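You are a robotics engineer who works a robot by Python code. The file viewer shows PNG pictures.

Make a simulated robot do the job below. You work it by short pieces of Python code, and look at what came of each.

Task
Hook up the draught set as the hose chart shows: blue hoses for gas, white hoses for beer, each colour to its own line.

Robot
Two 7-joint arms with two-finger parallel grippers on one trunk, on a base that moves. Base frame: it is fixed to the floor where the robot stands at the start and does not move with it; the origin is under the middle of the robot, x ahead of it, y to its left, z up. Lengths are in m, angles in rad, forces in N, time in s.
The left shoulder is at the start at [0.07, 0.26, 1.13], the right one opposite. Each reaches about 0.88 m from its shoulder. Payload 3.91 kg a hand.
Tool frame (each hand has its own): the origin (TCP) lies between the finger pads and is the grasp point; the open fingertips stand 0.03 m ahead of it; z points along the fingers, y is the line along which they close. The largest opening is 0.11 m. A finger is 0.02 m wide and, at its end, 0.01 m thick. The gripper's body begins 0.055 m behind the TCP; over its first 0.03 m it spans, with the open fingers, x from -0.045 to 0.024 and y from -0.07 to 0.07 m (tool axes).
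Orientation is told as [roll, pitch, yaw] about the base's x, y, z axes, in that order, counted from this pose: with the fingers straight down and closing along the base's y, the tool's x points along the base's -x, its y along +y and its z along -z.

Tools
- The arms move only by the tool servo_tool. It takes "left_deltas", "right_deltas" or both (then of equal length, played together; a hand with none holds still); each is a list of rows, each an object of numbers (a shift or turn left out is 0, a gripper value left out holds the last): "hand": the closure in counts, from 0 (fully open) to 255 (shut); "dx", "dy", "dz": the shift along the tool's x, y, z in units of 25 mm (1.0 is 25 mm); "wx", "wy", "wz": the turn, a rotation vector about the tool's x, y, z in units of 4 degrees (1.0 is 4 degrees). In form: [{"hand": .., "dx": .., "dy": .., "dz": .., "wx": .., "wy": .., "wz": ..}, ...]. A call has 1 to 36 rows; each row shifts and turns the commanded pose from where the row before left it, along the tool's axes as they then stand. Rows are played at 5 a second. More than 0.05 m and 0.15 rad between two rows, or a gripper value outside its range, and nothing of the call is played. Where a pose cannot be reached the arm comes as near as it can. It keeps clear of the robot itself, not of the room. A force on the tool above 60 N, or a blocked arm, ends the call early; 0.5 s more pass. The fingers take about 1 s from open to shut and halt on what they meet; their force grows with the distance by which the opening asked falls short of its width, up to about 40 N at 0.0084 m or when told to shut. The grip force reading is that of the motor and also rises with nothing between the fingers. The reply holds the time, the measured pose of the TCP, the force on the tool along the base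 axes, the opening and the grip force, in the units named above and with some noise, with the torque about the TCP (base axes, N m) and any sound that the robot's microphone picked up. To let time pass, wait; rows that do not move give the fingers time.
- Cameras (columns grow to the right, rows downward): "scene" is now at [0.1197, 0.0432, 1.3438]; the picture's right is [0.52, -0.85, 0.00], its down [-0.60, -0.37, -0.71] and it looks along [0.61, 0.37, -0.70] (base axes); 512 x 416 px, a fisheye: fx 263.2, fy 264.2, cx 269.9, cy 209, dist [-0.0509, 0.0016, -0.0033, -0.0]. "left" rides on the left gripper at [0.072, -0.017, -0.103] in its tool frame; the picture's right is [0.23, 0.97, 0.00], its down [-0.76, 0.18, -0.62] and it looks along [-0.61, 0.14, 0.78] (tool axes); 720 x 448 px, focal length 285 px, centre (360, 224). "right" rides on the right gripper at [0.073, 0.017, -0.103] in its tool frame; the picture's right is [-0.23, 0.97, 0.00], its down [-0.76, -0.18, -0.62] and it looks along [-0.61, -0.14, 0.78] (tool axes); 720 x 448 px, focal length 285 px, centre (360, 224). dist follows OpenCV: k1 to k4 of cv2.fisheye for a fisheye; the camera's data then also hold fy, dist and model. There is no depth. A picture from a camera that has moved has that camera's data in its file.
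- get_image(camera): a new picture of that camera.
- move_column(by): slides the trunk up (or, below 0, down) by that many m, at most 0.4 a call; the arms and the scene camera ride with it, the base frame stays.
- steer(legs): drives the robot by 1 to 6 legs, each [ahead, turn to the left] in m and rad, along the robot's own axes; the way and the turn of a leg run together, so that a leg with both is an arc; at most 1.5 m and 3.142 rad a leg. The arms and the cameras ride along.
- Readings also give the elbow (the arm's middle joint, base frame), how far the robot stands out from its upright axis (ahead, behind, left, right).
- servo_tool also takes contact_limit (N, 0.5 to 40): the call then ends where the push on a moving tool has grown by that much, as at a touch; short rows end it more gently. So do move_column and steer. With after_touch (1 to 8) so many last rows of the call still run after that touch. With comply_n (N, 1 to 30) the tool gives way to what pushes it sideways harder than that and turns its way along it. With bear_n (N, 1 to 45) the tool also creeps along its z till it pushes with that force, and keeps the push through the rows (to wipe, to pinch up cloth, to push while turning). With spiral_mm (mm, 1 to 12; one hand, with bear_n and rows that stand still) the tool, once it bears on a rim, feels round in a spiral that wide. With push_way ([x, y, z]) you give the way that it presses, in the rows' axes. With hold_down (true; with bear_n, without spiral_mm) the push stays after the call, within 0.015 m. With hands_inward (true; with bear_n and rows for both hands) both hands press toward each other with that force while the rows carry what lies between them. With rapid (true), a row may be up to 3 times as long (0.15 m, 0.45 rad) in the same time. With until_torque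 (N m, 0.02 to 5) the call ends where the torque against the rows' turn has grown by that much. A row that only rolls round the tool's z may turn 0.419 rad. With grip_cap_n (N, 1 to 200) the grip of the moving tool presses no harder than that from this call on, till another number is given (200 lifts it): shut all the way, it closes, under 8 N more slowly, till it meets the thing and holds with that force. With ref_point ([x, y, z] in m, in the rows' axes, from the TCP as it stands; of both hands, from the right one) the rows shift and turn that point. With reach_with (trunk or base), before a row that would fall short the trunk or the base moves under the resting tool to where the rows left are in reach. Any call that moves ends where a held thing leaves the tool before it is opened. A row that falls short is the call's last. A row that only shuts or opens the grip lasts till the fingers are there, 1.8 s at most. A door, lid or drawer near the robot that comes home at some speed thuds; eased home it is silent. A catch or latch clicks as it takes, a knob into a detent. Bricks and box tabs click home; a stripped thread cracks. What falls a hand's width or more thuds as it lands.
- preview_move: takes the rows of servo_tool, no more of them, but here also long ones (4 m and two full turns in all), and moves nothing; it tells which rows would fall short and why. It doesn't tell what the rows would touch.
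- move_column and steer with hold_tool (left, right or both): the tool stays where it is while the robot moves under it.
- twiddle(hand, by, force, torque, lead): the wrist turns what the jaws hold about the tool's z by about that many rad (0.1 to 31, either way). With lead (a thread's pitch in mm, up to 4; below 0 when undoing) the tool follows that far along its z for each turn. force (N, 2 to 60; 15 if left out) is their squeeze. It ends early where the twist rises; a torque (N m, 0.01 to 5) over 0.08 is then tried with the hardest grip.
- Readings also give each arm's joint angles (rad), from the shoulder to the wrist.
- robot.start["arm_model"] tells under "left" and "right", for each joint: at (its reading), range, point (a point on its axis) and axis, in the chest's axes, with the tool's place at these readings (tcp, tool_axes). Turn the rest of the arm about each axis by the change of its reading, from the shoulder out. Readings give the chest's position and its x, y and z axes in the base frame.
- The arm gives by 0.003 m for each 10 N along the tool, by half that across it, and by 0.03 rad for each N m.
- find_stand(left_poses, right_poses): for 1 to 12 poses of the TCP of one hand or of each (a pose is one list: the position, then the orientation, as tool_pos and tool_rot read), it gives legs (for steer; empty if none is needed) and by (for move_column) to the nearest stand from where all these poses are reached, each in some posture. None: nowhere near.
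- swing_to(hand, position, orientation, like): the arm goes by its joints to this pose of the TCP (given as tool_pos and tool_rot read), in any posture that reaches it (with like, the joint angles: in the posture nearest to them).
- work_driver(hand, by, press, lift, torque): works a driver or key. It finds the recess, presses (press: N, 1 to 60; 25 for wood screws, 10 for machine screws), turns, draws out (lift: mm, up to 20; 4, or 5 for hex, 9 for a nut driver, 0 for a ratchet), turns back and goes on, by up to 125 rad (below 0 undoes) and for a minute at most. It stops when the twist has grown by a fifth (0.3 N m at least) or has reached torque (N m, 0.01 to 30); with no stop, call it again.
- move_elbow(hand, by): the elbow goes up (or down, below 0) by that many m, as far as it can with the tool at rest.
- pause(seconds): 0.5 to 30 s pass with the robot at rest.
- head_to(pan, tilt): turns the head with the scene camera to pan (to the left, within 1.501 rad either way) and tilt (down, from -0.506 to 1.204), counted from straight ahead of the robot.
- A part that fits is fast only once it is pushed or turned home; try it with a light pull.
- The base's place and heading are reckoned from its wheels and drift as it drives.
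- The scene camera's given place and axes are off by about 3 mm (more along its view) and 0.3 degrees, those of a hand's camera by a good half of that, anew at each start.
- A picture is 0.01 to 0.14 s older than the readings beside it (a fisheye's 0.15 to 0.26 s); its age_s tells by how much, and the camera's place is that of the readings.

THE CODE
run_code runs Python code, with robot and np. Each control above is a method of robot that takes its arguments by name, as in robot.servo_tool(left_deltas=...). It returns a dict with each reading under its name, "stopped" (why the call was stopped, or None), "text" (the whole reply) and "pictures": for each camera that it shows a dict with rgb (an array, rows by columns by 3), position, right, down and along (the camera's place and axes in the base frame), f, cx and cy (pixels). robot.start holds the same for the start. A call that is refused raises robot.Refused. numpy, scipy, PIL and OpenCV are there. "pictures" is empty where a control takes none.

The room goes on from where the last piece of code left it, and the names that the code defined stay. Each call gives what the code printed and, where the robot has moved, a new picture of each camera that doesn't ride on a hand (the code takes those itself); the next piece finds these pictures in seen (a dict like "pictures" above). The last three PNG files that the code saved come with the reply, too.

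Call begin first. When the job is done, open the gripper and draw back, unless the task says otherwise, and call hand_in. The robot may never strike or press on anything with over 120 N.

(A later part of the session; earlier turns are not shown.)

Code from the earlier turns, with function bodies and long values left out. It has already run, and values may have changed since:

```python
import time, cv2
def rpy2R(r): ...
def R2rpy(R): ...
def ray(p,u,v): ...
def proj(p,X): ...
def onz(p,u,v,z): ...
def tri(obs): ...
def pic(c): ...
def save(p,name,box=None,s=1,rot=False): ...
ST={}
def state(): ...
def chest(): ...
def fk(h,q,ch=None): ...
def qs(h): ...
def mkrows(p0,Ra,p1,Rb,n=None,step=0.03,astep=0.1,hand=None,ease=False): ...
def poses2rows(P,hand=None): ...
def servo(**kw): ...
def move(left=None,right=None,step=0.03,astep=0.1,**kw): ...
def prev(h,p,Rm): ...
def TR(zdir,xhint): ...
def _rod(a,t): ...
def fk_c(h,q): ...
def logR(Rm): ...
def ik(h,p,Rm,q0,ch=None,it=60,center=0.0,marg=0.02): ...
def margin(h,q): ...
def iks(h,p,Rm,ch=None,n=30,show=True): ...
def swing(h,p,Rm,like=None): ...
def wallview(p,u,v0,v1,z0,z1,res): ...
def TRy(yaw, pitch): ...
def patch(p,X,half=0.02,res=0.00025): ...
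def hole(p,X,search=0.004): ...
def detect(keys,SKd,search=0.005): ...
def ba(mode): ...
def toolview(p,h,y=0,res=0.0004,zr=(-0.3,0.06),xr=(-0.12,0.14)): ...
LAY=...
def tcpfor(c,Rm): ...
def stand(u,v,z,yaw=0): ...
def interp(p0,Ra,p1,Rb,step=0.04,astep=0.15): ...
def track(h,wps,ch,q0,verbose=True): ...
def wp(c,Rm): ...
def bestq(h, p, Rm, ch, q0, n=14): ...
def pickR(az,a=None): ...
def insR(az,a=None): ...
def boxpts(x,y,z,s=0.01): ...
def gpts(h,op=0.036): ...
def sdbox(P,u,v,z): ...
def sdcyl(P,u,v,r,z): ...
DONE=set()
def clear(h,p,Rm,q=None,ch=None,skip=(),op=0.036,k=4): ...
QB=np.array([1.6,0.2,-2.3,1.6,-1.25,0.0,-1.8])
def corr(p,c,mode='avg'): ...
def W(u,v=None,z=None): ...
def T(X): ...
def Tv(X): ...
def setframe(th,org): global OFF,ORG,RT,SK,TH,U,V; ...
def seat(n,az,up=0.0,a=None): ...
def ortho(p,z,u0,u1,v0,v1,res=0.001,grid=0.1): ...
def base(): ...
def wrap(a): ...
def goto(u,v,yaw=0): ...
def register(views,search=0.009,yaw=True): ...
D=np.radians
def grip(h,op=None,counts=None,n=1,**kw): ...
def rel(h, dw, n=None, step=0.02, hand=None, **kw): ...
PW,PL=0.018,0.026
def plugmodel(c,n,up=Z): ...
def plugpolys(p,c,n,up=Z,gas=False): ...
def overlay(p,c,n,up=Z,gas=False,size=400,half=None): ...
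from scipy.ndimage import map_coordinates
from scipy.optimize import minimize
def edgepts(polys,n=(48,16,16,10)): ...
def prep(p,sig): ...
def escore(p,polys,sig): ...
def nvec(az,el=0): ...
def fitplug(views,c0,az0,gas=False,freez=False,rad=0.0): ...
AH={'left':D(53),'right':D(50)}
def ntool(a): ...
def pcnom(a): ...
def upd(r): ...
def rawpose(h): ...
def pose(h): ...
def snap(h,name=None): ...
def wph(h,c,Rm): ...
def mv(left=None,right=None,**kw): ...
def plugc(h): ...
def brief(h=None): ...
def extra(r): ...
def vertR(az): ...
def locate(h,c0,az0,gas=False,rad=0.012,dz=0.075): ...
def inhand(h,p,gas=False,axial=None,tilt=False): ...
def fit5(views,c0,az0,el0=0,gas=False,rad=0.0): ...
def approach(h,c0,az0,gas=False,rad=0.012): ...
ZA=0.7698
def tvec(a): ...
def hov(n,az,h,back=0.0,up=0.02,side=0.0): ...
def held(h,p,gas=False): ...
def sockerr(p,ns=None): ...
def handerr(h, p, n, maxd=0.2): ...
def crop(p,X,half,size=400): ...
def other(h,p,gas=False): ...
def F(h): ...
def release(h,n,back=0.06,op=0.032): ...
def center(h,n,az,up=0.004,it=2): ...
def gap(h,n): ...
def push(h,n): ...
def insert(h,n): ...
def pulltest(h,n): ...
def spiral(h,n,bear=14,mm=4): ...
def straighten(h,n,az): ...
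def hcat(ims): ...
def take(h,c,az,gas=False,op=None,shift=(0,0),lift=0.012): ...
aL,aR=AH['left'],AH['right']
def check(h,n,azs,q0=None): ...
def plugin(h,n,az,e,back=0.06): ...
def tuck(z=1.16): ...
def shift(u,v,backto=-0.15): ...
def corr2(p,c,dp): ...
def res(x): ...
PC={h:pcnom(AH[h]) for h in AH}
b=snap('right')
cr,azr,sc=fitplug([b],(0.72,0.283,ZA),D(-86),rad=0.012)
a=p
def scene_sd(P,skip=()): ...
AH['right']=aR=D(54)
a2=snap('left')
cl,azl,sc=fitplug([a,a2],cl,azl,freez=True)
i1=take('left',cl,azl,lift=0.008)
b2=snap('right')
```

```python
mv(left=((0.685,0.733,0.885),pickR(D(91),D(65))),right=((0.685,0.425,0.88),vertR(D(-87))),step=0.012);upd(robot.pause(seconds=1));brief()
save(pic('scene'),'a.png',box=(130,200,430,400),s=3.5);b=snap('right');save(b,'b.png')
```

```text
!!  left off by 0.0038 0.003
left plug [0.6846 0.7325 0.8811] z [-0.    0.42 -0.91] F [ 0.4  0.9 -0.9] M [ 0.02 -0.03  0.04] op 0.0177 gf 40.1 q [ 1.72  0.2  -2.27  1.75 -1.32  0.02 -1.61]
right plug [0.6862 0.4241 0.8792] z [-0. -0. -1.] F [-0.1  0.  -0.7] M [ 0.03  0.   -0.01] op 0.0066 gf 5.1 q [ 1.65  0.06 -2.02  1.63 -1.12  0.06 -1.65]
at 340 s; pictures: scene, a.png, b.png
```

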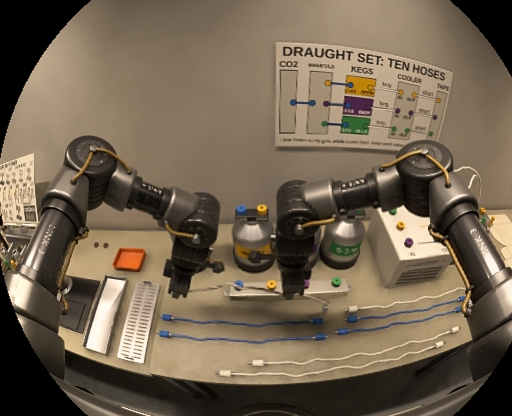

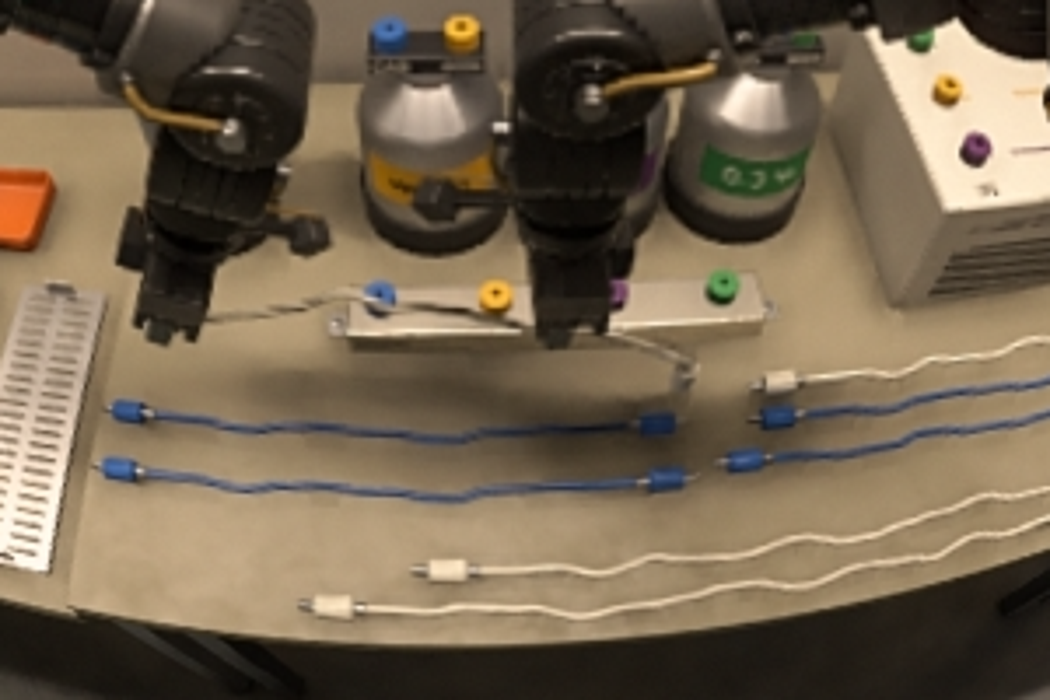

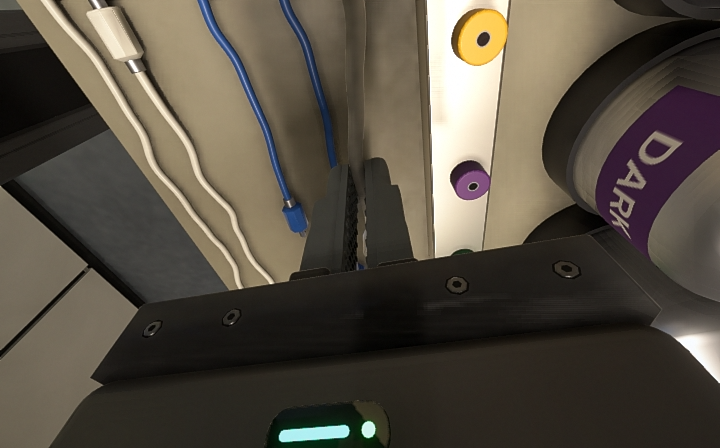

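```python
RL=pickR(D(90),D(65));RRv=vertR(D(-90))
mv(left=((0.68,0.73,0.915),RL),right=((0.68,0.425,0.915),RRv),step=0.012)
mv(left=((0.563,0.665,0.915),RL),right=((0.563,0.36,0.915),RRv),step=0.012);upd(robot.pause(seconds=2))
s1=pic('scene')
mv(left=((0.563,0.68,0.87),RL),right=((0.563,0.375,0.87),RRv),step=0.01)
mv(left=((0.563,0.735,0.81),RL),right=((0.563,0.43,0.80),RRv),step=0.01)
mv(left=((0.563,0.745,0.79),RL),right=((0.563,0.437,0.772),RRv),step=0.01);brief()
save(np.vstack([s1['rgb'][250:400,130:430],pic('scene')['rgb'][250:400,130:430]]),'a.png',s=3.5)
```

```text
left plug [0.5626 0.7437 0.7892] z [ 0.    0.42 -0.91] F [ 0.6  1.1 -0.3] M [ 0.06 -0.03  0.01] op 0.0179 gf 40.1 q [ 1.52  0.15 -2.42  2.02 -1.23 -0.27 -1.25]
right plug [0.5621 0.4361 0.7717] z [-0.   -0.01 -1.  ] F [ 0.7 -1.7  0.4] M [-0.03  0.01 -0.03] op 0.0066 gf 5.0 q [ 1.38 -0.   -2.09  1.81 -1.11 -0.3  -1.36]
at 352 s; pictures: scene, a.png
```

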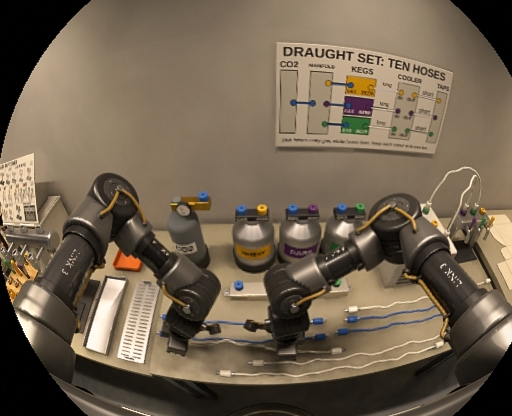

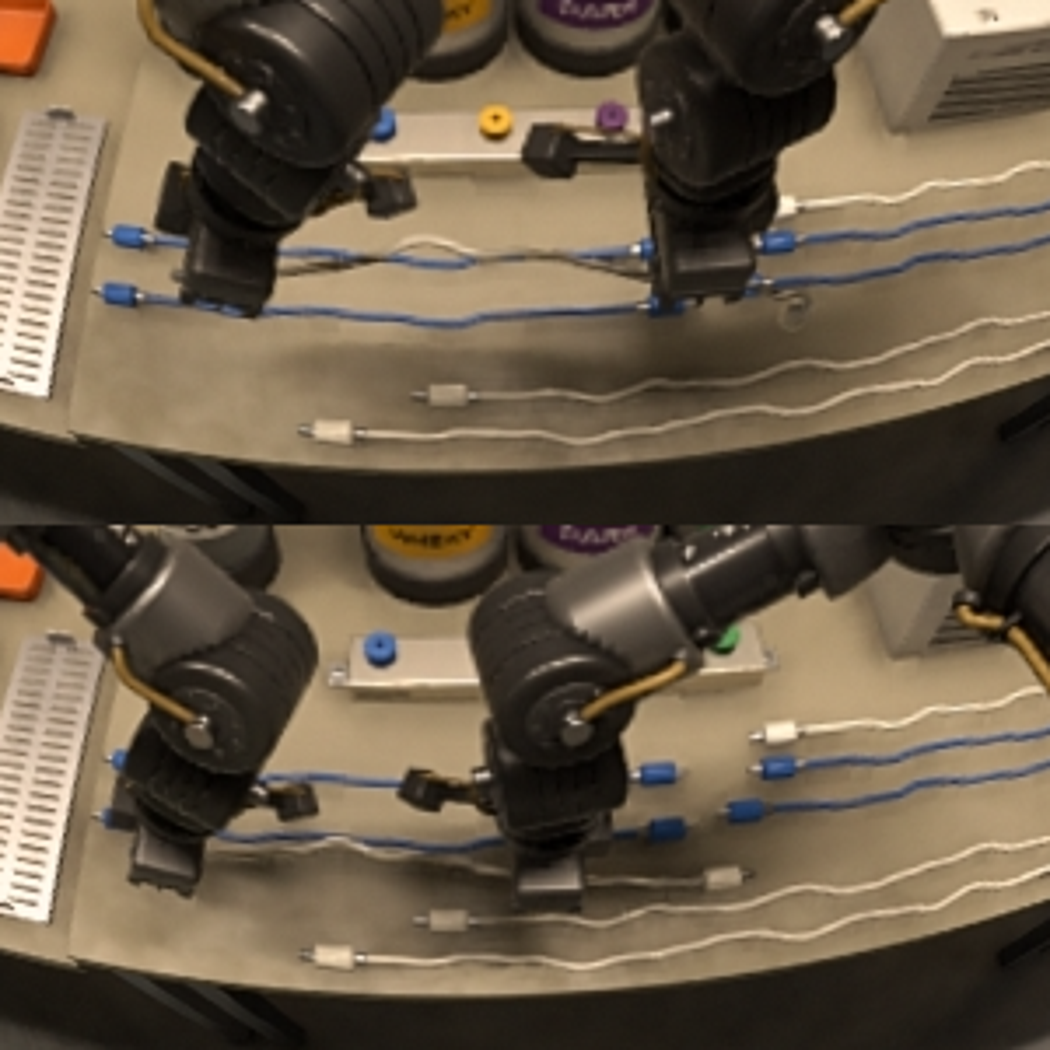

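```python
grip('right',0.03,grip_cap_n=200);rel('right',(0,0,0.07),step=0.015)
mv(left=((0.563,0.742,0.795),pickR(D(90),D(80))))
vs,c,az=approach('right',(0.558,0.295),D(-92),rad=0.015)
save(np.hstack([overlay(q,W(c),nvec(az),half=70) for q in vs]),'a.png')
```

```text
plug [0.5544 0.2899 0.7698] -95.2 0.74
both [0.554  0.2901 0.7698] -94.9 0.62
right plug [0.5544 0.2912 0.7985] z [-0.06 -0.58 -0.81] F [-0.4  0.5 -0.4] M [-0.01 -0.02  0.  ] op 0.0298 gf 0.0 q [ 1.49 -0.18 -2.37  1.78 -1.38  0.05 -1.1 ]
at 358 s; pictures: scene, a.png
```

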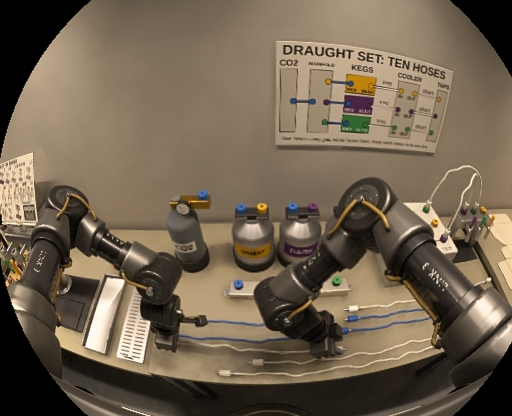

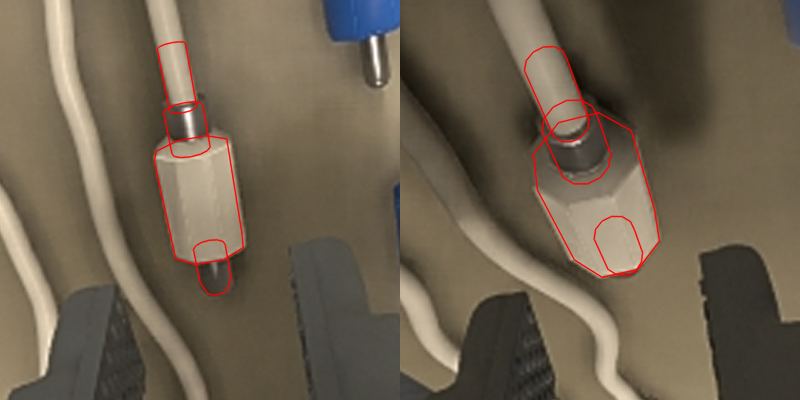

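```python
i1=take('right',c,az,op=0.025,shift=(0.002,0))
def arch(u=None,z=1.1,sep=0.28,L=0.45):
    u0,v0,_=base();cl,cr=plugc('left'),plugc('right');vm=(cl[1]+cr[1])/2;um=max(0.58,(cl[0]+cr[0])/2);um=min(um,0.64)
    mv(left=((um,vm+L/2-0.015,0.84),vertR(D(90))),right=((um,vm-L/2+0.015,0.84),vertR(D(-90))))
    vm2=(vm+v0)/2
    mv(left=((u0+0.43,vm2+sep/2+0.01,0.93),insR(D(-85),AH['left'])),right=((u0+0.43,vm2-sep/2-0.01,0.93),insR(D(85),AH['right'])))
    mv(left=((u0+0.5,v0+sep/2,z),insR(D(-65),AH['left'])),right=((u0+0.5,v0-sep/2,z),insR(D(65),AH['right'])));brief()
arch(z=1.12)
a=snap('left');b=snap('right');save(hcat([i1,held('left',a),held('right',b)]),'a.png')
```

```text
right plug [0.5564 0.2902 0.7703] z [-0.05 -0.59 -0.81] F [0.3 0.  0.3] M [-0.01  0.01  0.  ] op 0.0177 gf 39.9 q [ 1.45 -0.21 -2.44  1.71 -1.32  0.04 -1.14]
right in hand: up,side mm, tilt [-0.52 -0.12] 0.5
  !!  right off by 0.0033 0.007
left plug [0.6923 0.619  1.1194] z [ 0.34 -0.72 -0.6 ] F [0.2 0.8 0.3] M [ 0.01  0.03 -0.03] op 0.0179 gf 40.0 q [ 1.81  1.01 -1.72  2.26 -0.62 -0.01 -1.4 ]
right plug [0.6952 0.3385 1.1224] z [ 0.34  0.73 -0.59] F [-0.1 -0.2 -0.2] M [ 0.02 -0.04  0.03] op 0.0177 gf 39.6 q [ 1.85  0.98 -1.79  2.22 -0.56  0.01 -1.41]
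at 369 s; pictures: scene, a.png
```

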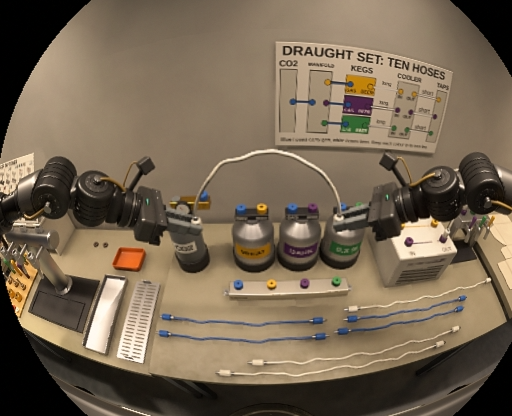

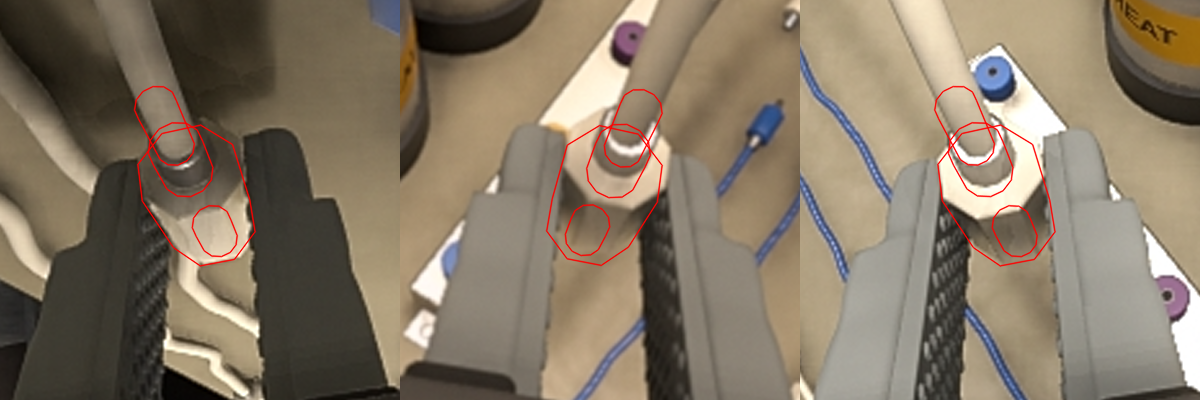

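```python
def rearsegs(p,c,n,up):
    ring=plugmodel(c,n,up);ro=PW/2/np.cos(np.pi/8)
    r=proj(p,ring(ro,-PL/2,8,np.pi/8));f=proj(p,ring(ro,PL/2,8,np.pi/8));col=proj(p,ring(0.0048,-PL/2-0.0095,16));cb=proj(p,ring(0.0048,-PL/2,16))
    # ring angle 0 is side, pi/2 is 'up' (towards the hand)
    segs=[(r[i],r[(i+1)%8]) for i in(0,1,2,4,6)]+[(f[i],f[i+1]) for i in(0,1,2)]+[(cb[i],cb[i+1]) for i in range(1,7)]+[(r[i],f[i]) for i in(1,2)]
    return segs
def segscore(p,segs,sig):
    g=prep(p,sig);P=[];N=[]
    for a,b in segs:
        L_=np.linalg.norm(b-a);k=max(1,int(L_/2));t=(np.arange(k)+.5)/k;d=(b-a)/L_
        P.append(a+(b-a)*t[:,None]);N.append(np.tile([d[1],-d[0]],(k,1)))
    P=np.vstack(P);N=np.vstack(N)
    v=np.stack([map_coordinates(g[...,c],[P[:,1],P[:,0]],order=1) for c in range(6)],1)
    dn=v[:,:3]*N[:,:1]+v[:,3:]*N[:,1:];dt=-v[:,:3]*N[:,1:]+v[:,3:]*N[:,:1]
    return np.mean(np.tanh((np.linalg.norm(dn,axis=1)-0.7*np.linalg.norm(dt,axis=1))*sig/0.15))
def drawsegs(p,c,segs,size=400):
    uv=proj(p,c);half=0.025*p['f']/((c-p['position'])@p['along']);s=size/(2*half)
    M=np.array([[s,0,size/2-s*uv[0]],[0,s,size/2-s*uv[1]]]);im=cv2.warpAffine(p['rgb'],M,(size,size),flags=cv2.INTER_CUBIC)
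    for a,b in segs: cv2.line(im,tuple(np.int32((a*s+M[:,2])*16).tolist()),tuple(np.int32((b*s+M[:,2])*16).tolist()),(255,0,0),1,cv2.LINE_AA,4)
    return im
def inhand2(h,ps,setpc=True):
    a=AH[h];n0=ntool(a);t0=tvec(a)
    def sg(p,x):
        tp,tR=p['est'];c=pcnom(a)+x[0]*0.001*t0+x[1]*0.001*np.array([0,1,0]);return rearsegs(p,tp+tR@c,tR@n0,tR@t0),tp+tR@c
    def f(x,sig): return -np.mean([segscore(p,sg(p,x)[0],sig) for p in ps])
    cand=[np.array([u,s]) for u in np.arange(-5,3.1,0.5) for s in(-0.7,0,0.7)]
    x=cand[int(np.argmin([f(c,0.8) for c in cand]))]
    s=minimize(f,x,args=(0.7,),method='Nelder-Mead',options=dict(initial_simplex=np.vstack([x,x+np.eye(2)*0.4]),xatol=0.03,fatol=1e-4));x=s.x
    print(h,'in hand up,side',x.round(2),round(-s.fun,2))
    if setpc: PC[h]=pcnom(a)+x[0]*0.001*t0
    segs,c=sg(ps[-1],x);return drawsegs(ps[-1],c,segs)
save(hcat([inhand2('left',[a]),inhand2('right',[b])]),'a.png')
```

```text
left in hand up,side [-3.51  0.86] 0.41
right in hand up,side [-1.53  0.4 ] 0.44
at 369 s; pictures: a.png
```

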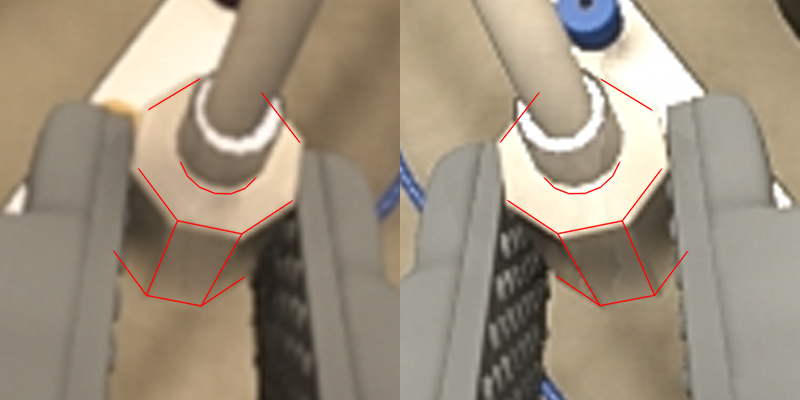

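```python
shift(0.21,-0.14);brief()
u0,v0,_=base()
views=[]
mv(left=((0.72,-0.02,1.08),insR(D(-60),aL)),right=((0.72,-0.31,1.08),insR(D(60),aR)));views+=[snap('left'),snap('right')]
mv(left=((0.78,0.0,1.06),insR(D(-45),aL)),right=((0.76,-0.30,1.08),insR(D(45),aR)));views+=[snap('left'),snap('right')]
register(views,search=0.0105)
print([sockerr(p) for p in views]);save(np.vstack([views[2]['rgb'],views[3]['rgb']]),'a.png')
```

```text
base [ 0.213 -0.133 -0.004]
left plug [0.7134 0.0086 1.119 ] z [ 0.34 -0.72 -0.6 ] F [-0.2 -0.2 -0.5] M [ 0.03  0.02 -0.02] op 0.0179 gf 39.8 q [ 1.81  1.01 -1.72  2.26 -0.62 -0.01 -1.4 ]
right plug [ 0.718  -0.2685  1.1213] z [ 0.33  0.74 -0.59] F [ 0.6 -0.6 -0.2] M [-0.02 -0.   -0.01] op 0.0177 gf 39.6 q [ 1.84  0.98 -1.78  2.22 -0.56  0.01 -1.41]
reg n 14 shift mm [ 3.1  8.8 -0.1] yaw 0.0058 rms 0.4
reg n 14 shift mm [ 0.   0.3 -0. ] yaw 0.0005 rms 0.41
[{'iG': array([-0.8, -0.5]), 'iY': array([-0.5, -0.3]), 'oY': array([-0.5,  0.2])}, {'mG': array([0.5, 0.5]), 'oY': array([ 0.5, -0. ]), 'tY': array([ 0.3, -0. ])}, {'iG': array([-0.3,  0. ]), 'iY': array([0. , 0.3]), 'iP': array([0.3, 0.5]), 'oY': array([-0.2,  0.7])}, {'mG': array([1. , 1.2]), 'iY': array([1.3, 0.5]), 'iP': array([0.5, 1. ]), 'tY': array([ 0.2, -0.3])}]
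at 384 s; pictures: scene, a.png
```

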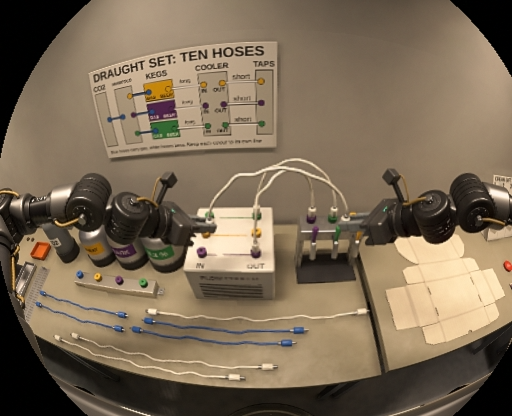

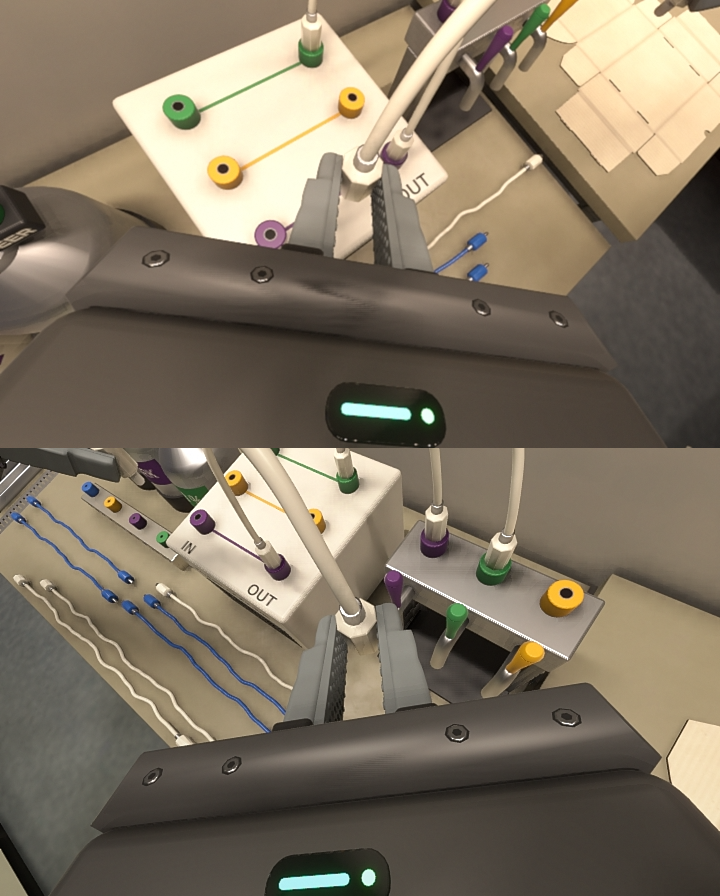

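```python
inhand2('left',views[0::2]);inhand2('right',views[1::2])
check('left','oY',(-70,-80));check('right','tY',(60,70,80))
mv(left=((0.76,-0.05,1.13),insR(D(-75),aL)),right=((0.76,-0.36,1.13),insR(D(68),aR)))
mv(left=((0.878,-0.07,1.12),insR(D(-78),aL)),right=((0.885,-0.385,1.12),insR(D(70),aR)))
mv(left=((0.88,-0.085,1.02),insR(D(-78),aL)),right=((0.90,-0.395,1.06),insR(D(70),aR)),step=0.015);brief()
a=snap('left');b=snap('right');print(sockerr(a),sockerr(b))
save(np.vstack([a['rgb'],b['rgb']]),'a.png');save(pic('scene'),'b.png',box=(170,110,430,290),s=4)
```

```text
left in hand up,side [-2.86  0.98] 0.4
right in hand up,side [-1.74  0.63] 0.47
oY -70 0.89 [ 1.34  0.49 -1.59  1.36 -0.54  0.17 -1.92] [(0.021, 'body', 'oPhose'), (0.022, 'fing', 'cooler'), (0.029, 'fing', 'oP')]
oY -80 0.83 [ 1.39  0.43 -1.66  1.2  -0.56  0.42 -2.05] [(0.022, 'fing', 'cooler'), (0.033, 'fing', 'oP'), (0.033, 'body', 'oPhose')]
tY 60 0.92 [ 1.41  0.81 -1.62  1.29 -0.55  0.42 -1.98] [(0.024, 'fing', 'tapbar'), (0.026, 'fing', 'handleY'), (0.035, 'fing', 'tG')]
tY 70 0.84 [ 1.46  0.73 -1.69  1.1  -0.62  0.66 -2.16] [(0.024, 'fing', 'tapbar'), (0.031, 'fing', 'handleY'), (0.038, 'fing', 'tG')]
tY 80 0.69 [ 1.52  0.61 -1.88  0.87 -0.61  0.96 -2.27] [(0.024, 'fing', 'tapbar'), (0.033, 'fing', 'handleY'), (0.041, 'fing', 'tG')]
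  !!  left off by 0.0032 0.005
left plug [ 0.8792 -0.0868  1.0213] z [ 0.16 -0.78 -0.61] F [-0.1  0.1 -0.1] M [ 0.02  0.03 -0.02] op 0.0179 gf 39.6 q [ 1.58  0.52 -1.79  1.36 -0.49  0.43 -1.85]
right plug [ 0.9016 -0.3946  1.0591] z [ 0.28  0.76 -0.58] F [ 0.1  0.3 -0.8] M [-0.01 -0.01 -0.02] op 0.0176 gf 39.7 q [ 1.68  0.78 -1.87  1.25 -0.52  0.69 -1.95]
{} {'iP': array([ 1.5, -1.5]), 'oY': array([ 0.8, -1. ])}
at 390 s; pictures: scene, a.png, b.png
```

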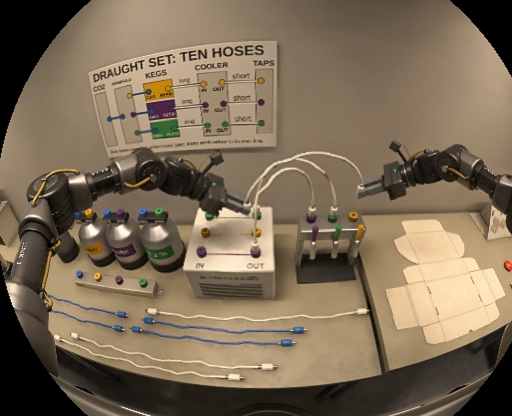

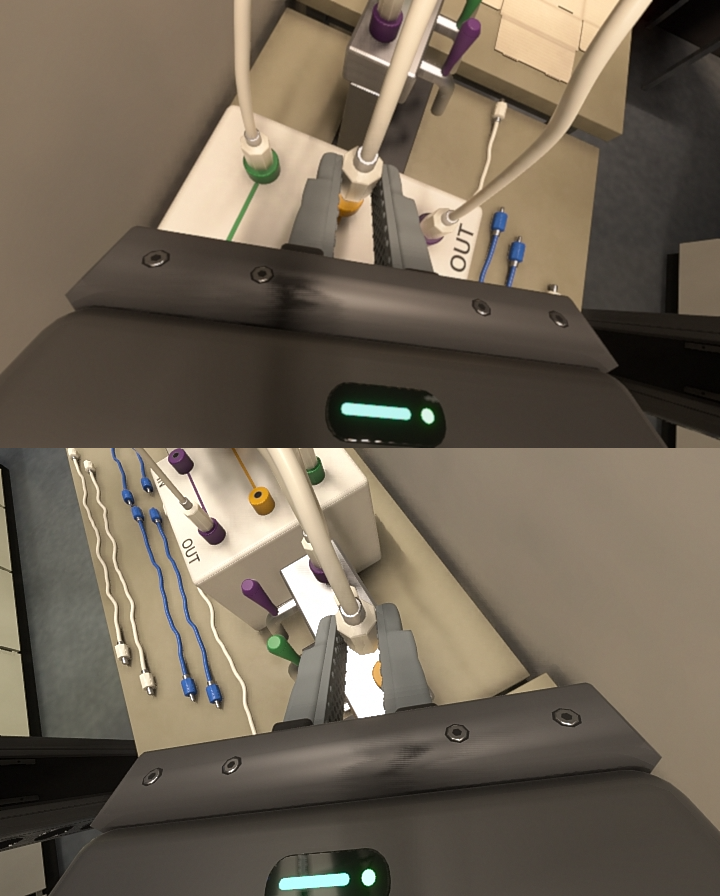

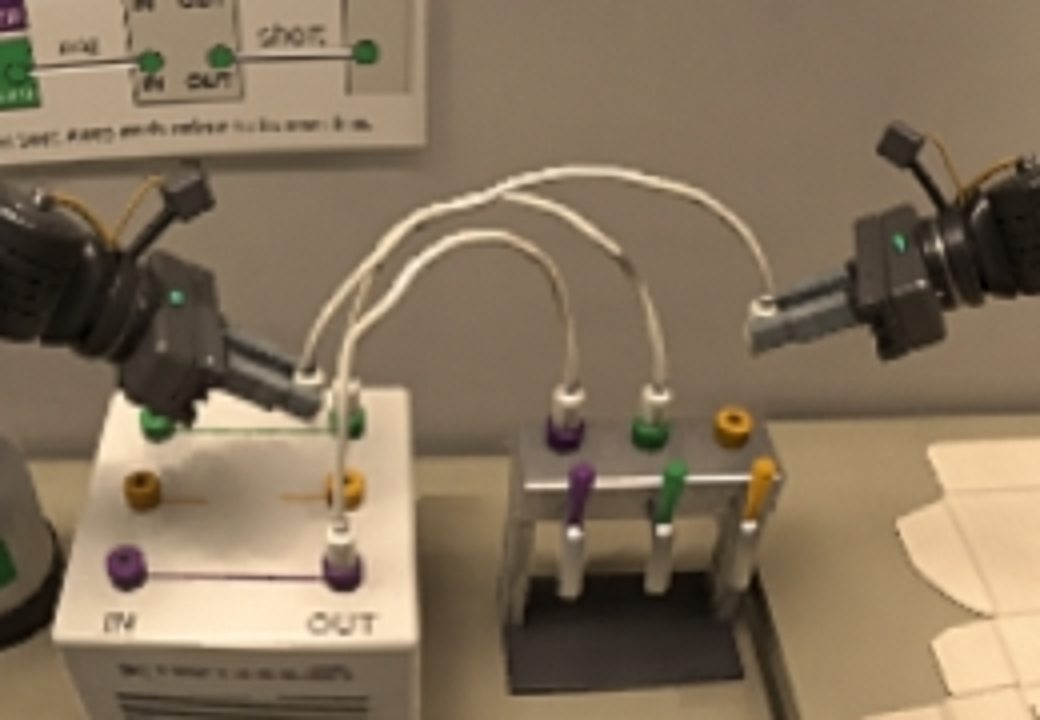

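```python
PC['left'][1]=0.0006;PC['right'][1]=0.0003
mv(left=hov('oY',D(-78),'left',0,0.015),right=((0.905,-0.395,1.04),insR(D(70),aR)),step=0.012);snap('left')
ok=plugin('left','oY',D(-78),(0,0));brief()
a=snap('left');save(a,'a.png')
```

```text
over [-0.1 -0.6 -1.1] [ 0.8  0.8 -0.1]
  >> ["stopped in row 9 (left hand): the force on the tool changed by as much as was asked; the commanded pose now lies on the row's line, as far along as the tool got"]
 first gap 9.7 [-2.6  0.3 -1.1] [ 0.8797 -0.105   0.9607]
NOT IN
  >> ['the left tool went since the first touch: [-0.0013, 0.0009, -0.0066]', 'stopped in row 6 (left hand): it sank and bears again, or is held from two sides; the commanded pose is now the measured one']
 spiral gap 3.0 moved [-1.2  0.6 -6.8] [-1.8  0.3 -1.1] vs map [-1.5  1.9]
 straight [-4.1  0.7 -0.8] [ 0.05  0.19 -0.09] 1.9
  >> ['heard: snap']
 push gap -1.4 [-5.2  3.1 12. ]
 seated vs map [-1.8 -0.2]
 pull [-4.5  0.7 -5.3] rise 0.0 gap -1.4 OK
  !!  left off by 0.0031 0.01
left plug [ 0.8709 -0.0588  0.9883] z [ 0.17 -0.78 -0.6 ] F [-0.1  0.9  0. ] M [0.03 0.04 0.  ] op 0.0316 gf 0.0 q [ 1.52  0.57 -1.8   1.38 -0.46  0.42 -1.91]
right plug [ 0.9056 -0.3942  1.0397] z [ 0.28  0.76 -0.59] F [-0.5 -0.4  0. ] M [-0.   -0.01  0.01] op 0.0176 gf 39.8 q [ 1.65  0.76 -1.88  1.21 -0.5   0.7  -1.96]
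at 408 s; pictures: scene, a.png
```

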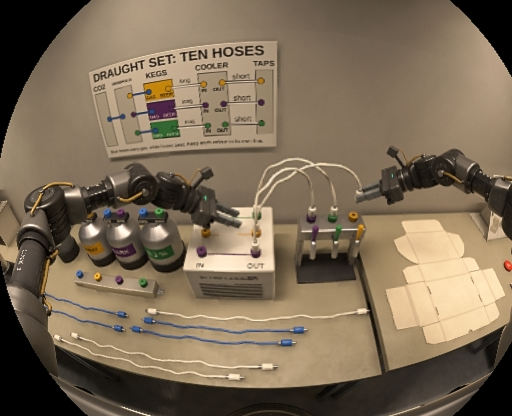

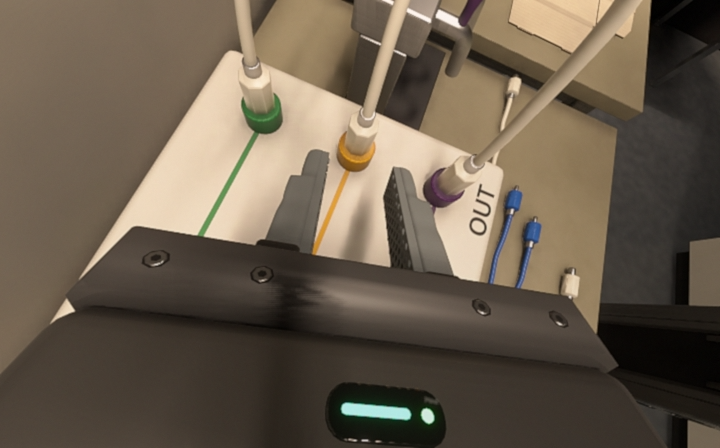

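```python
mv(left=((0.82,0.03,1.04),insR(D(-70),aL)))
mv(right=hov('tY',D(70),'right',0,0.015),step=0.012);snap('right')
ok=plugin('right','tY',D(70),(-0.0012,0));brief()
if ok: mv(right=((0.86,-0.47,1.06),insR(D(60),aR)))
b=snap('right');save(b,'a.png');save(pic('scene'),'b.png',box=(170,110,430,290),s=4)
```

```text
over [0.3 0.7 0.4] [ 0.3  0.3 -0.8]
  >> ["stopped in row 14 (right hand): the force on the tool changed by as much as was asked; the commanded pose now lies on the row's line, as far along as the tool got"]
 first gap 5.5 [0.4 0.1 0.6] [ 0.907  -0.395   0.9866]
  >> ['heard: snap']
 push gap -0.5 [ 2.   1.8 14.3]
 seated vs map [-0.9  0.5]
 pull [ 3.1  3.  -5.6] rise -0.0 gap -0.5 OK
left plug [0.8194 0.0307 1.0397] z [ 0.26 -0.75 -0.6 ] F [0.3 0.5 0.1] M [ 0.05 -0.02 -0.01] op 0.0316 gf 0.0 q [ 1.61  0.88 -1.74  1.73 -0.53  0.3  -1.8 ]
right plug [ 0.8894 -0.4416  1.0149] z [ 0.28  0.76 -0.58] F [0.7 0.1 0.2] M [-0.02  0.03 -0.01] op 0.0316 gf 0.0 q [ 1.61  0.84 -1.9   1.2  -0.48  0.76 -2.04]
at 425 s; pictures: scene, a.png, b.png
```

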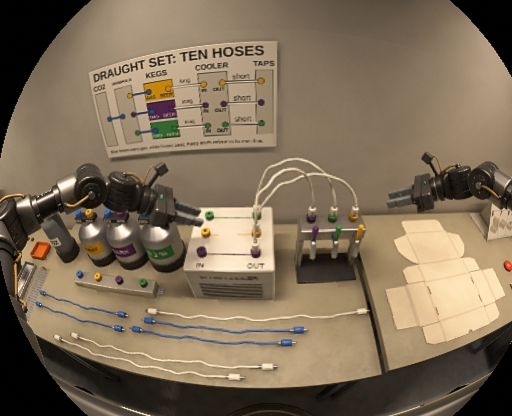

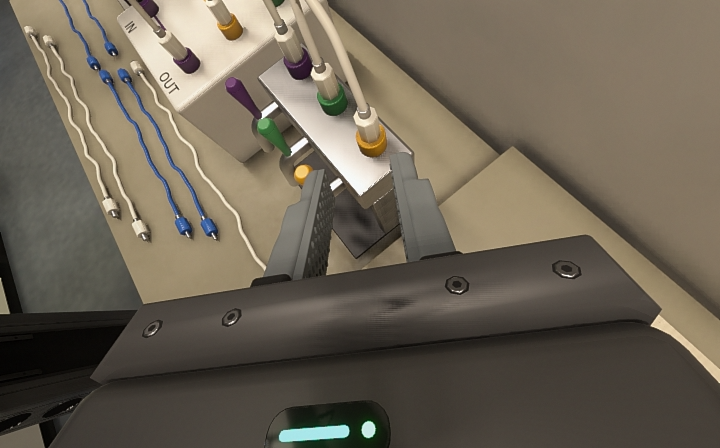

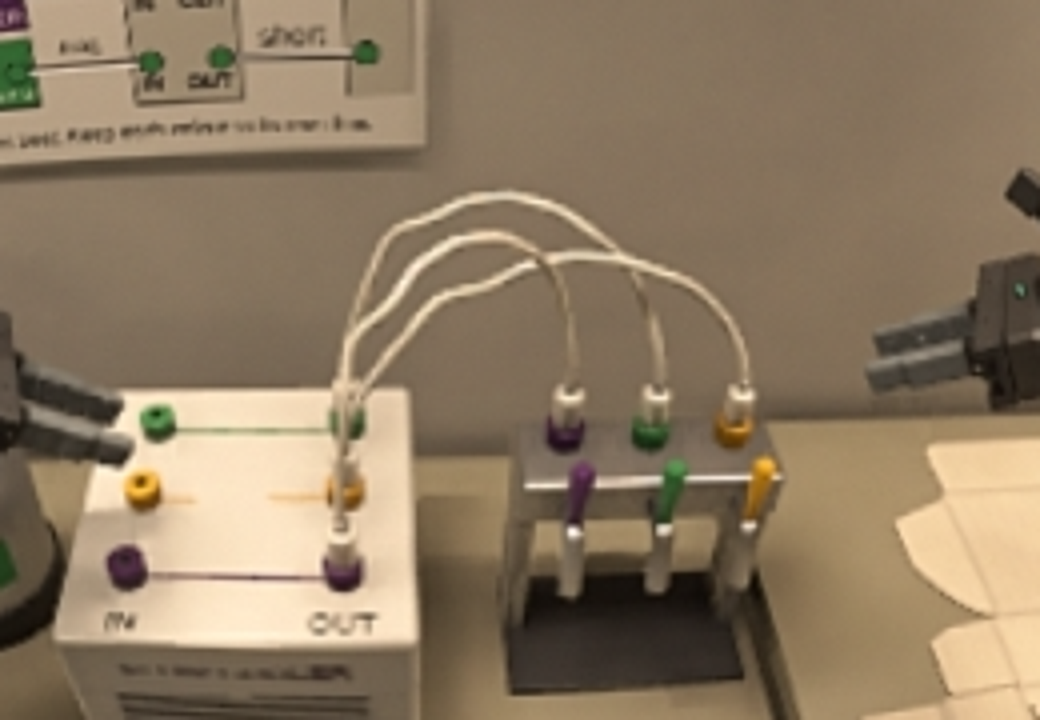

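```python
_ssd2=scene_sd
def scene_sd(P,skip=()):
    o=_ssd2(P,skip)
    for n in DONE:
        if n not in skip: u,v,z=LAY[n];o[n+'hose']=sdcyl(P,u,v,.008,(z,z+.13))
    return o
AH['left']=aL=D(54);AH['right']=aR=D(54);PC={h:pcnom(AH[h]) for h in AH}
def checkpick(h,c,az,ch=None):
    ch=ch or chest();p,Rm=wph(h,(c[0],c[1],ZA+0.001),pickR(D(az),AH[h]));m,q=bestq(h,p,Rm,ch,QB);print(h,c,round(m,2),q.round(2),clear(h,p,Rm,q,ch,op=0.03)[1:])
checkpick('left',(0.683,0.222),88);checkpick('right',(0.686,-0.42),-88)
mv(left=((0.70,0.15,1.0),insR(D(-70),D(45))),right=((0.70,-0.48,1.0),insR(D(70),D(45))))
mv(left=((0.64,0.24,0.9),insR(D(-88),D(20))),right=((0.66,-0.44,0.9),insR(D(88),D(20))))
vs,c,az=approach('right',(0.686,-0.42),D(-88),rad=0.015)
save(np.hstack([overlay(q,W(c),nvec(az),half=70) for q in vs]),'a.png')
```

```text
left (0.683, 0.222) 0.13 [ 1.47  0.25 -2.44  1.58 -1.3  -0.24 -1.73] [(0.024, 'w6', 'cooler'), (0.028, 'fing', 'mani'), (0.035, 'cam', 'cooler')]
right (0.686, -0.42) 0.12 [ 1.47  0.02 -2.45  1.49 -1.32 -0.1  -1.65] [(0.047, 'cam', 'table'), (0.057, 'body', 'table'), (0.06, 'body', 'handleY')]
plug [ 0.6868 -0.4213  0.7698] -89.8 0.67
both [ 0.6868 -0.4206  0.7712] -89.6 0.64
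right plug [ 0.6852 -0.4217  0.7976] z [ 0.   -0.59 -0.81] F [ 0.6 -0.3  0.6] M [-0.01 -0.02  0.02] op 0.0316 gf 0.0 q [ 1.52  0.06 -2.38  1.55 -1.39 -0.09 -1.61]
at 433 s; pictures: scene, a.png
```

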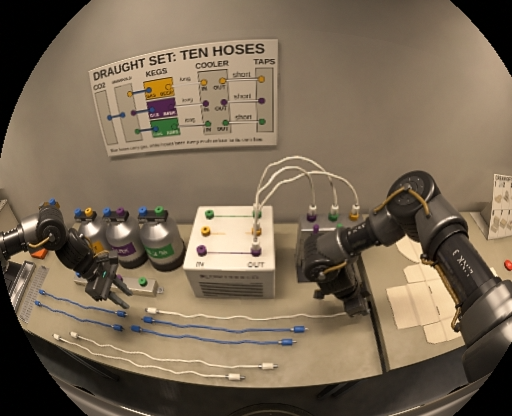

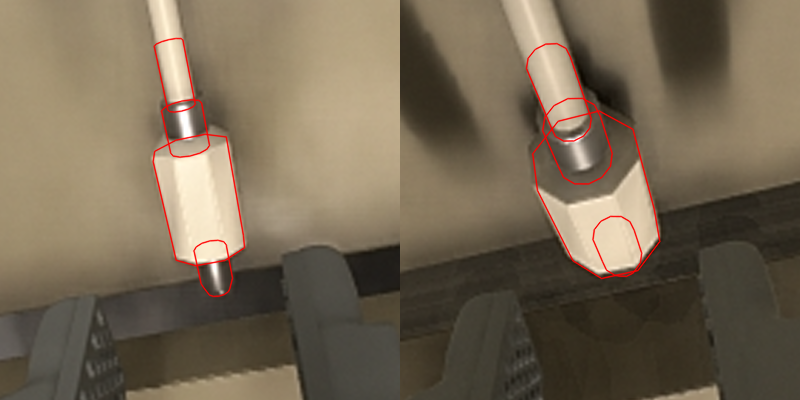

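```python
def take(h,c,az,op=None,shift=(0,0),lift=0.008):
    if op: grip(h,op)
    Rm=pickR(az,AH[h])
    r=mv(**{h:([c[0]+shift[0],c[1]+shift[1],ZA+0.008],Rm)},step=0.008,contact_limit=4)
    assert not r['stopped'],'touched high'
    r=rel(h,(0,0,ZA-0.0025-plugc(h)[2]),n=9,contact_limit=3)
    assert plugc(h)[2]<ZA+0.0035,'stopped high'
    if r['stopped']: rel(h,(0,0,0.0005),n=1)
    grip(h,counts=255);brief(h)
    assert 0.0165<ST[h+'_opening']<0.019
    rel(h,(0,0,lift));return inhand2(h,[snap(h)])
i1=take('right',c,az,op=0.032)
mv(right=((0.686,-0.415,0.79),pickR(az,D(70))))
vs,c,az=approach('left',(0.683,0.222),D(88),rad=0.012)
save(hcat([i1]+[overlay(q,W(c),nvec(az),half=70) for q in vs]),'a.png')
```

```text
>> ["stopped in row 9 (right hand): the force on the tool changed by as much as was asked; the commanded pose now lies on the row's line, as far along as the tool got"]
right plug [ 0.6876 -0.4209  0.7705] z [-0.   -0.59 -0.81] F [0.6 0.5 0.1] M [-0.02 -0.    0.  ] op 0.0178 gf 40.5 q [ 1.46  0.04 -2.4   1.46 -1.36 -0.1  -1.66]
right in hand up,side [-1.12  0.62] 0.5
plug [0.6833 0.228  0.7698] 89.9 0.71
both [0.6826 0.2279 0.7692] 90.6 0.55
left plug [0.6835 0.2268 0.7991] z [ 0.    0.59 -0.81] F [-0.3 -0.5  0.5] M [-0.03  0.02 -0.02] op 0.0316 gf 0.1 q [ 1.52  0.3  -2.38  1.65 -1.38 -0.22 -1.7 ]
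at 445 s; pictures: scene, a.png
```

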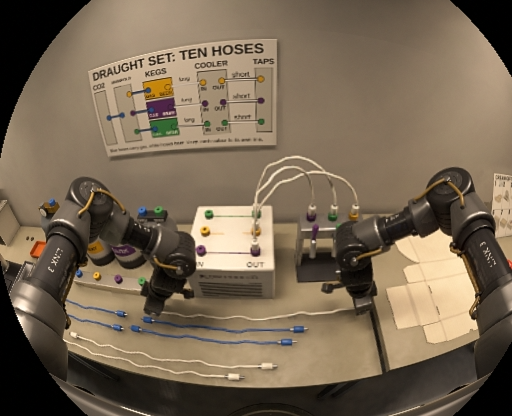

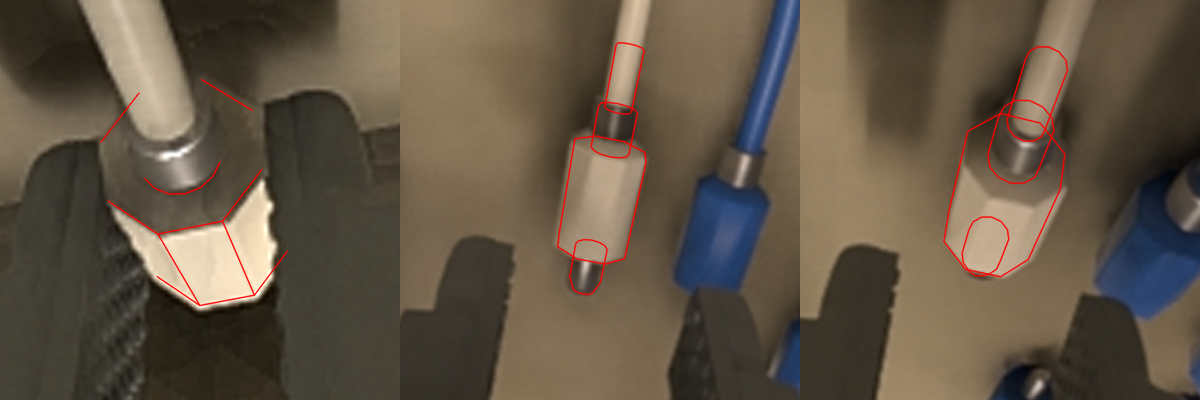

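```python
rel('left',(0,0.04,0.04))
mv(right=((0.686,-0.41,0.776),pickR(D(-90),D(56))))
rel('right',(0,0.048,0),step=0.008)
vs,c,az=approach('left',(0.683,0.275),D(90),rad=0.015)
save(hcat([overlay(q,W(c),nvec(az),half=70) for q in vs]),'a.png');checkpick('left',c,np.degrees(az))
```

```text
!!  left off by 0.0038 0.006
plug [0.6811 0.2832 0.7698] 90.0 0.68
both [0.6814 0.2834 0.7685] 90.9 0.59
left plug [0.6831 0.2846 0.798 ] z [ 0.    0.59 -0.81] F [-0.3  0.4 -0.4] M [-0.01 -0.02 -0.03] op 0.0316 gf 0.0 q [ 1.5   0.45 -2.33  1.64 -1.4  -0.32 -1.83]
left [0.6814 0.2834 0.7685] 0.16 [ 1.47  0.41 -2.41  1.57 -1.3  -0.3  -1.83] [(0.025, 'fing', 'mani'), (0.027, 'body', 'mani'), (0.029, 'body', 'mG')]
at 452 s; pictures: scene, a.png
```

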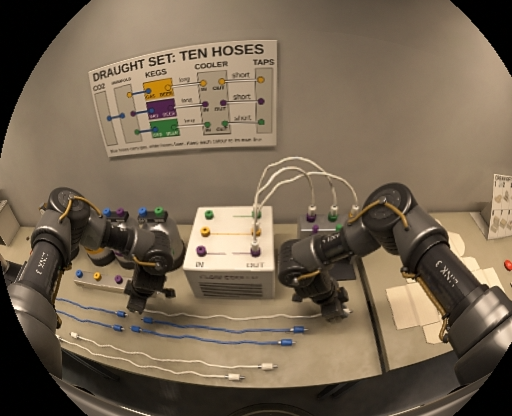

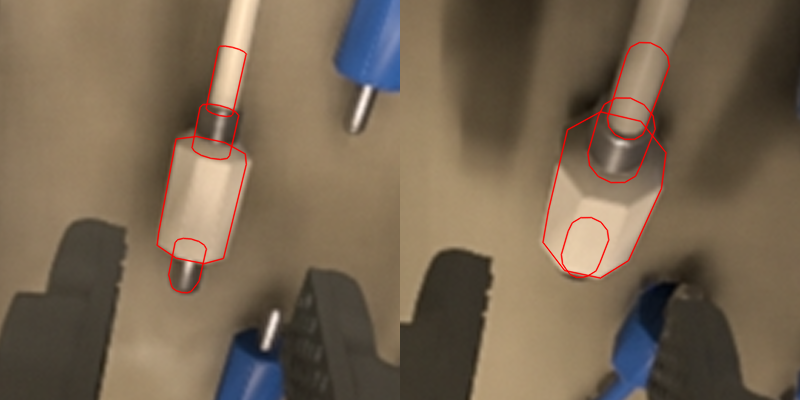

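```python
i1=take('left',c,az,op=0.028)
mv(left=((0.66,0.275,0.81),pickR(D(90),D(60))),right=((0.66,-0.36,0.81),pickR(D(-90),D(60))))
def arch(z=1.1,sep=0.28,L=0.45,azl=-65,azr=65):
    u0,v0,_=base();cl,cr=plugc('left'),plugc('right');vm=(cl[1]+cr[1])/2;um=u0+0.41
    mv(left=((um,vm+L*0.465,0.85),vertR(D(90))),right=((um,vm-L*0.465,0.85),vertR(D(-90))))
    vm2=(vm+v0)/2;s2=max(sep,0.65*L)
    mv(left=((u0+0.44,vm2+s2/2,0.93),insR(D(-85),AH['left'])),right=((u0+0.44,vm2-s2/2,0.93),insR(D(85),AH['right'])))
    mv(left=((u0+0.5,v0+sep/2,z),insR(D(azl),AH['left'])),right=((u0+0.5,v0-sep/2,z),insR(D(azr),AH['right'])));brief()
arch(z=1.09,sep=0.3,L=0.65,azl=-50,azr=50)
a=snap('left');b=snap('right');save(hcat([i1,inhand2('left',[a]),inhand2('right',[b])]),'a.png')
```

```text
>> ["stopped in row 9 (left hand): the force on the tool changed by as much as was asked; the commanded pose now lies on the row's line, as far along as the tool got"]
left plug [0.679  0.2834 0.77  ] z [-0.01  0.59 -0.81] F [-0.4  0.3  0.8] M [-0.03 -0.    0.01] op 0.0178 gf 40.0 q [ 1.44  0.43 -2.34  1.56 -1.36 -0.33 -1.84]
left in hand up,side [-1.47  0.33] 0.39
left plug [0.7072 0.0119 1.0914] z [ 0.52 -0.63 -0.58] F [ 0.6  0.5 -0.3] M [-0.    0.05 -0.02] op 0.0179 gf 40.1 q [ 1.65  1.03 -1.69  2.39 -0.61 -0.39 -1.29]
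right plug [ 0.7122 -0.288   1.0899] z [ 0.53  0.62 -0.58] F [-0.1  0.8 -1.1] M [-0.03  0.04  0.01] op 0.0178 gf 39.7 q [ 1.71  0.98 -1.78  2.36 -0.56 -0.4  -1.28]
left in hand up,side [-1.5   0.87] 0.4
right in hand up,side [-1.38  0.8 ] 0.5
at 468 s; pictures: scene, a.png
```

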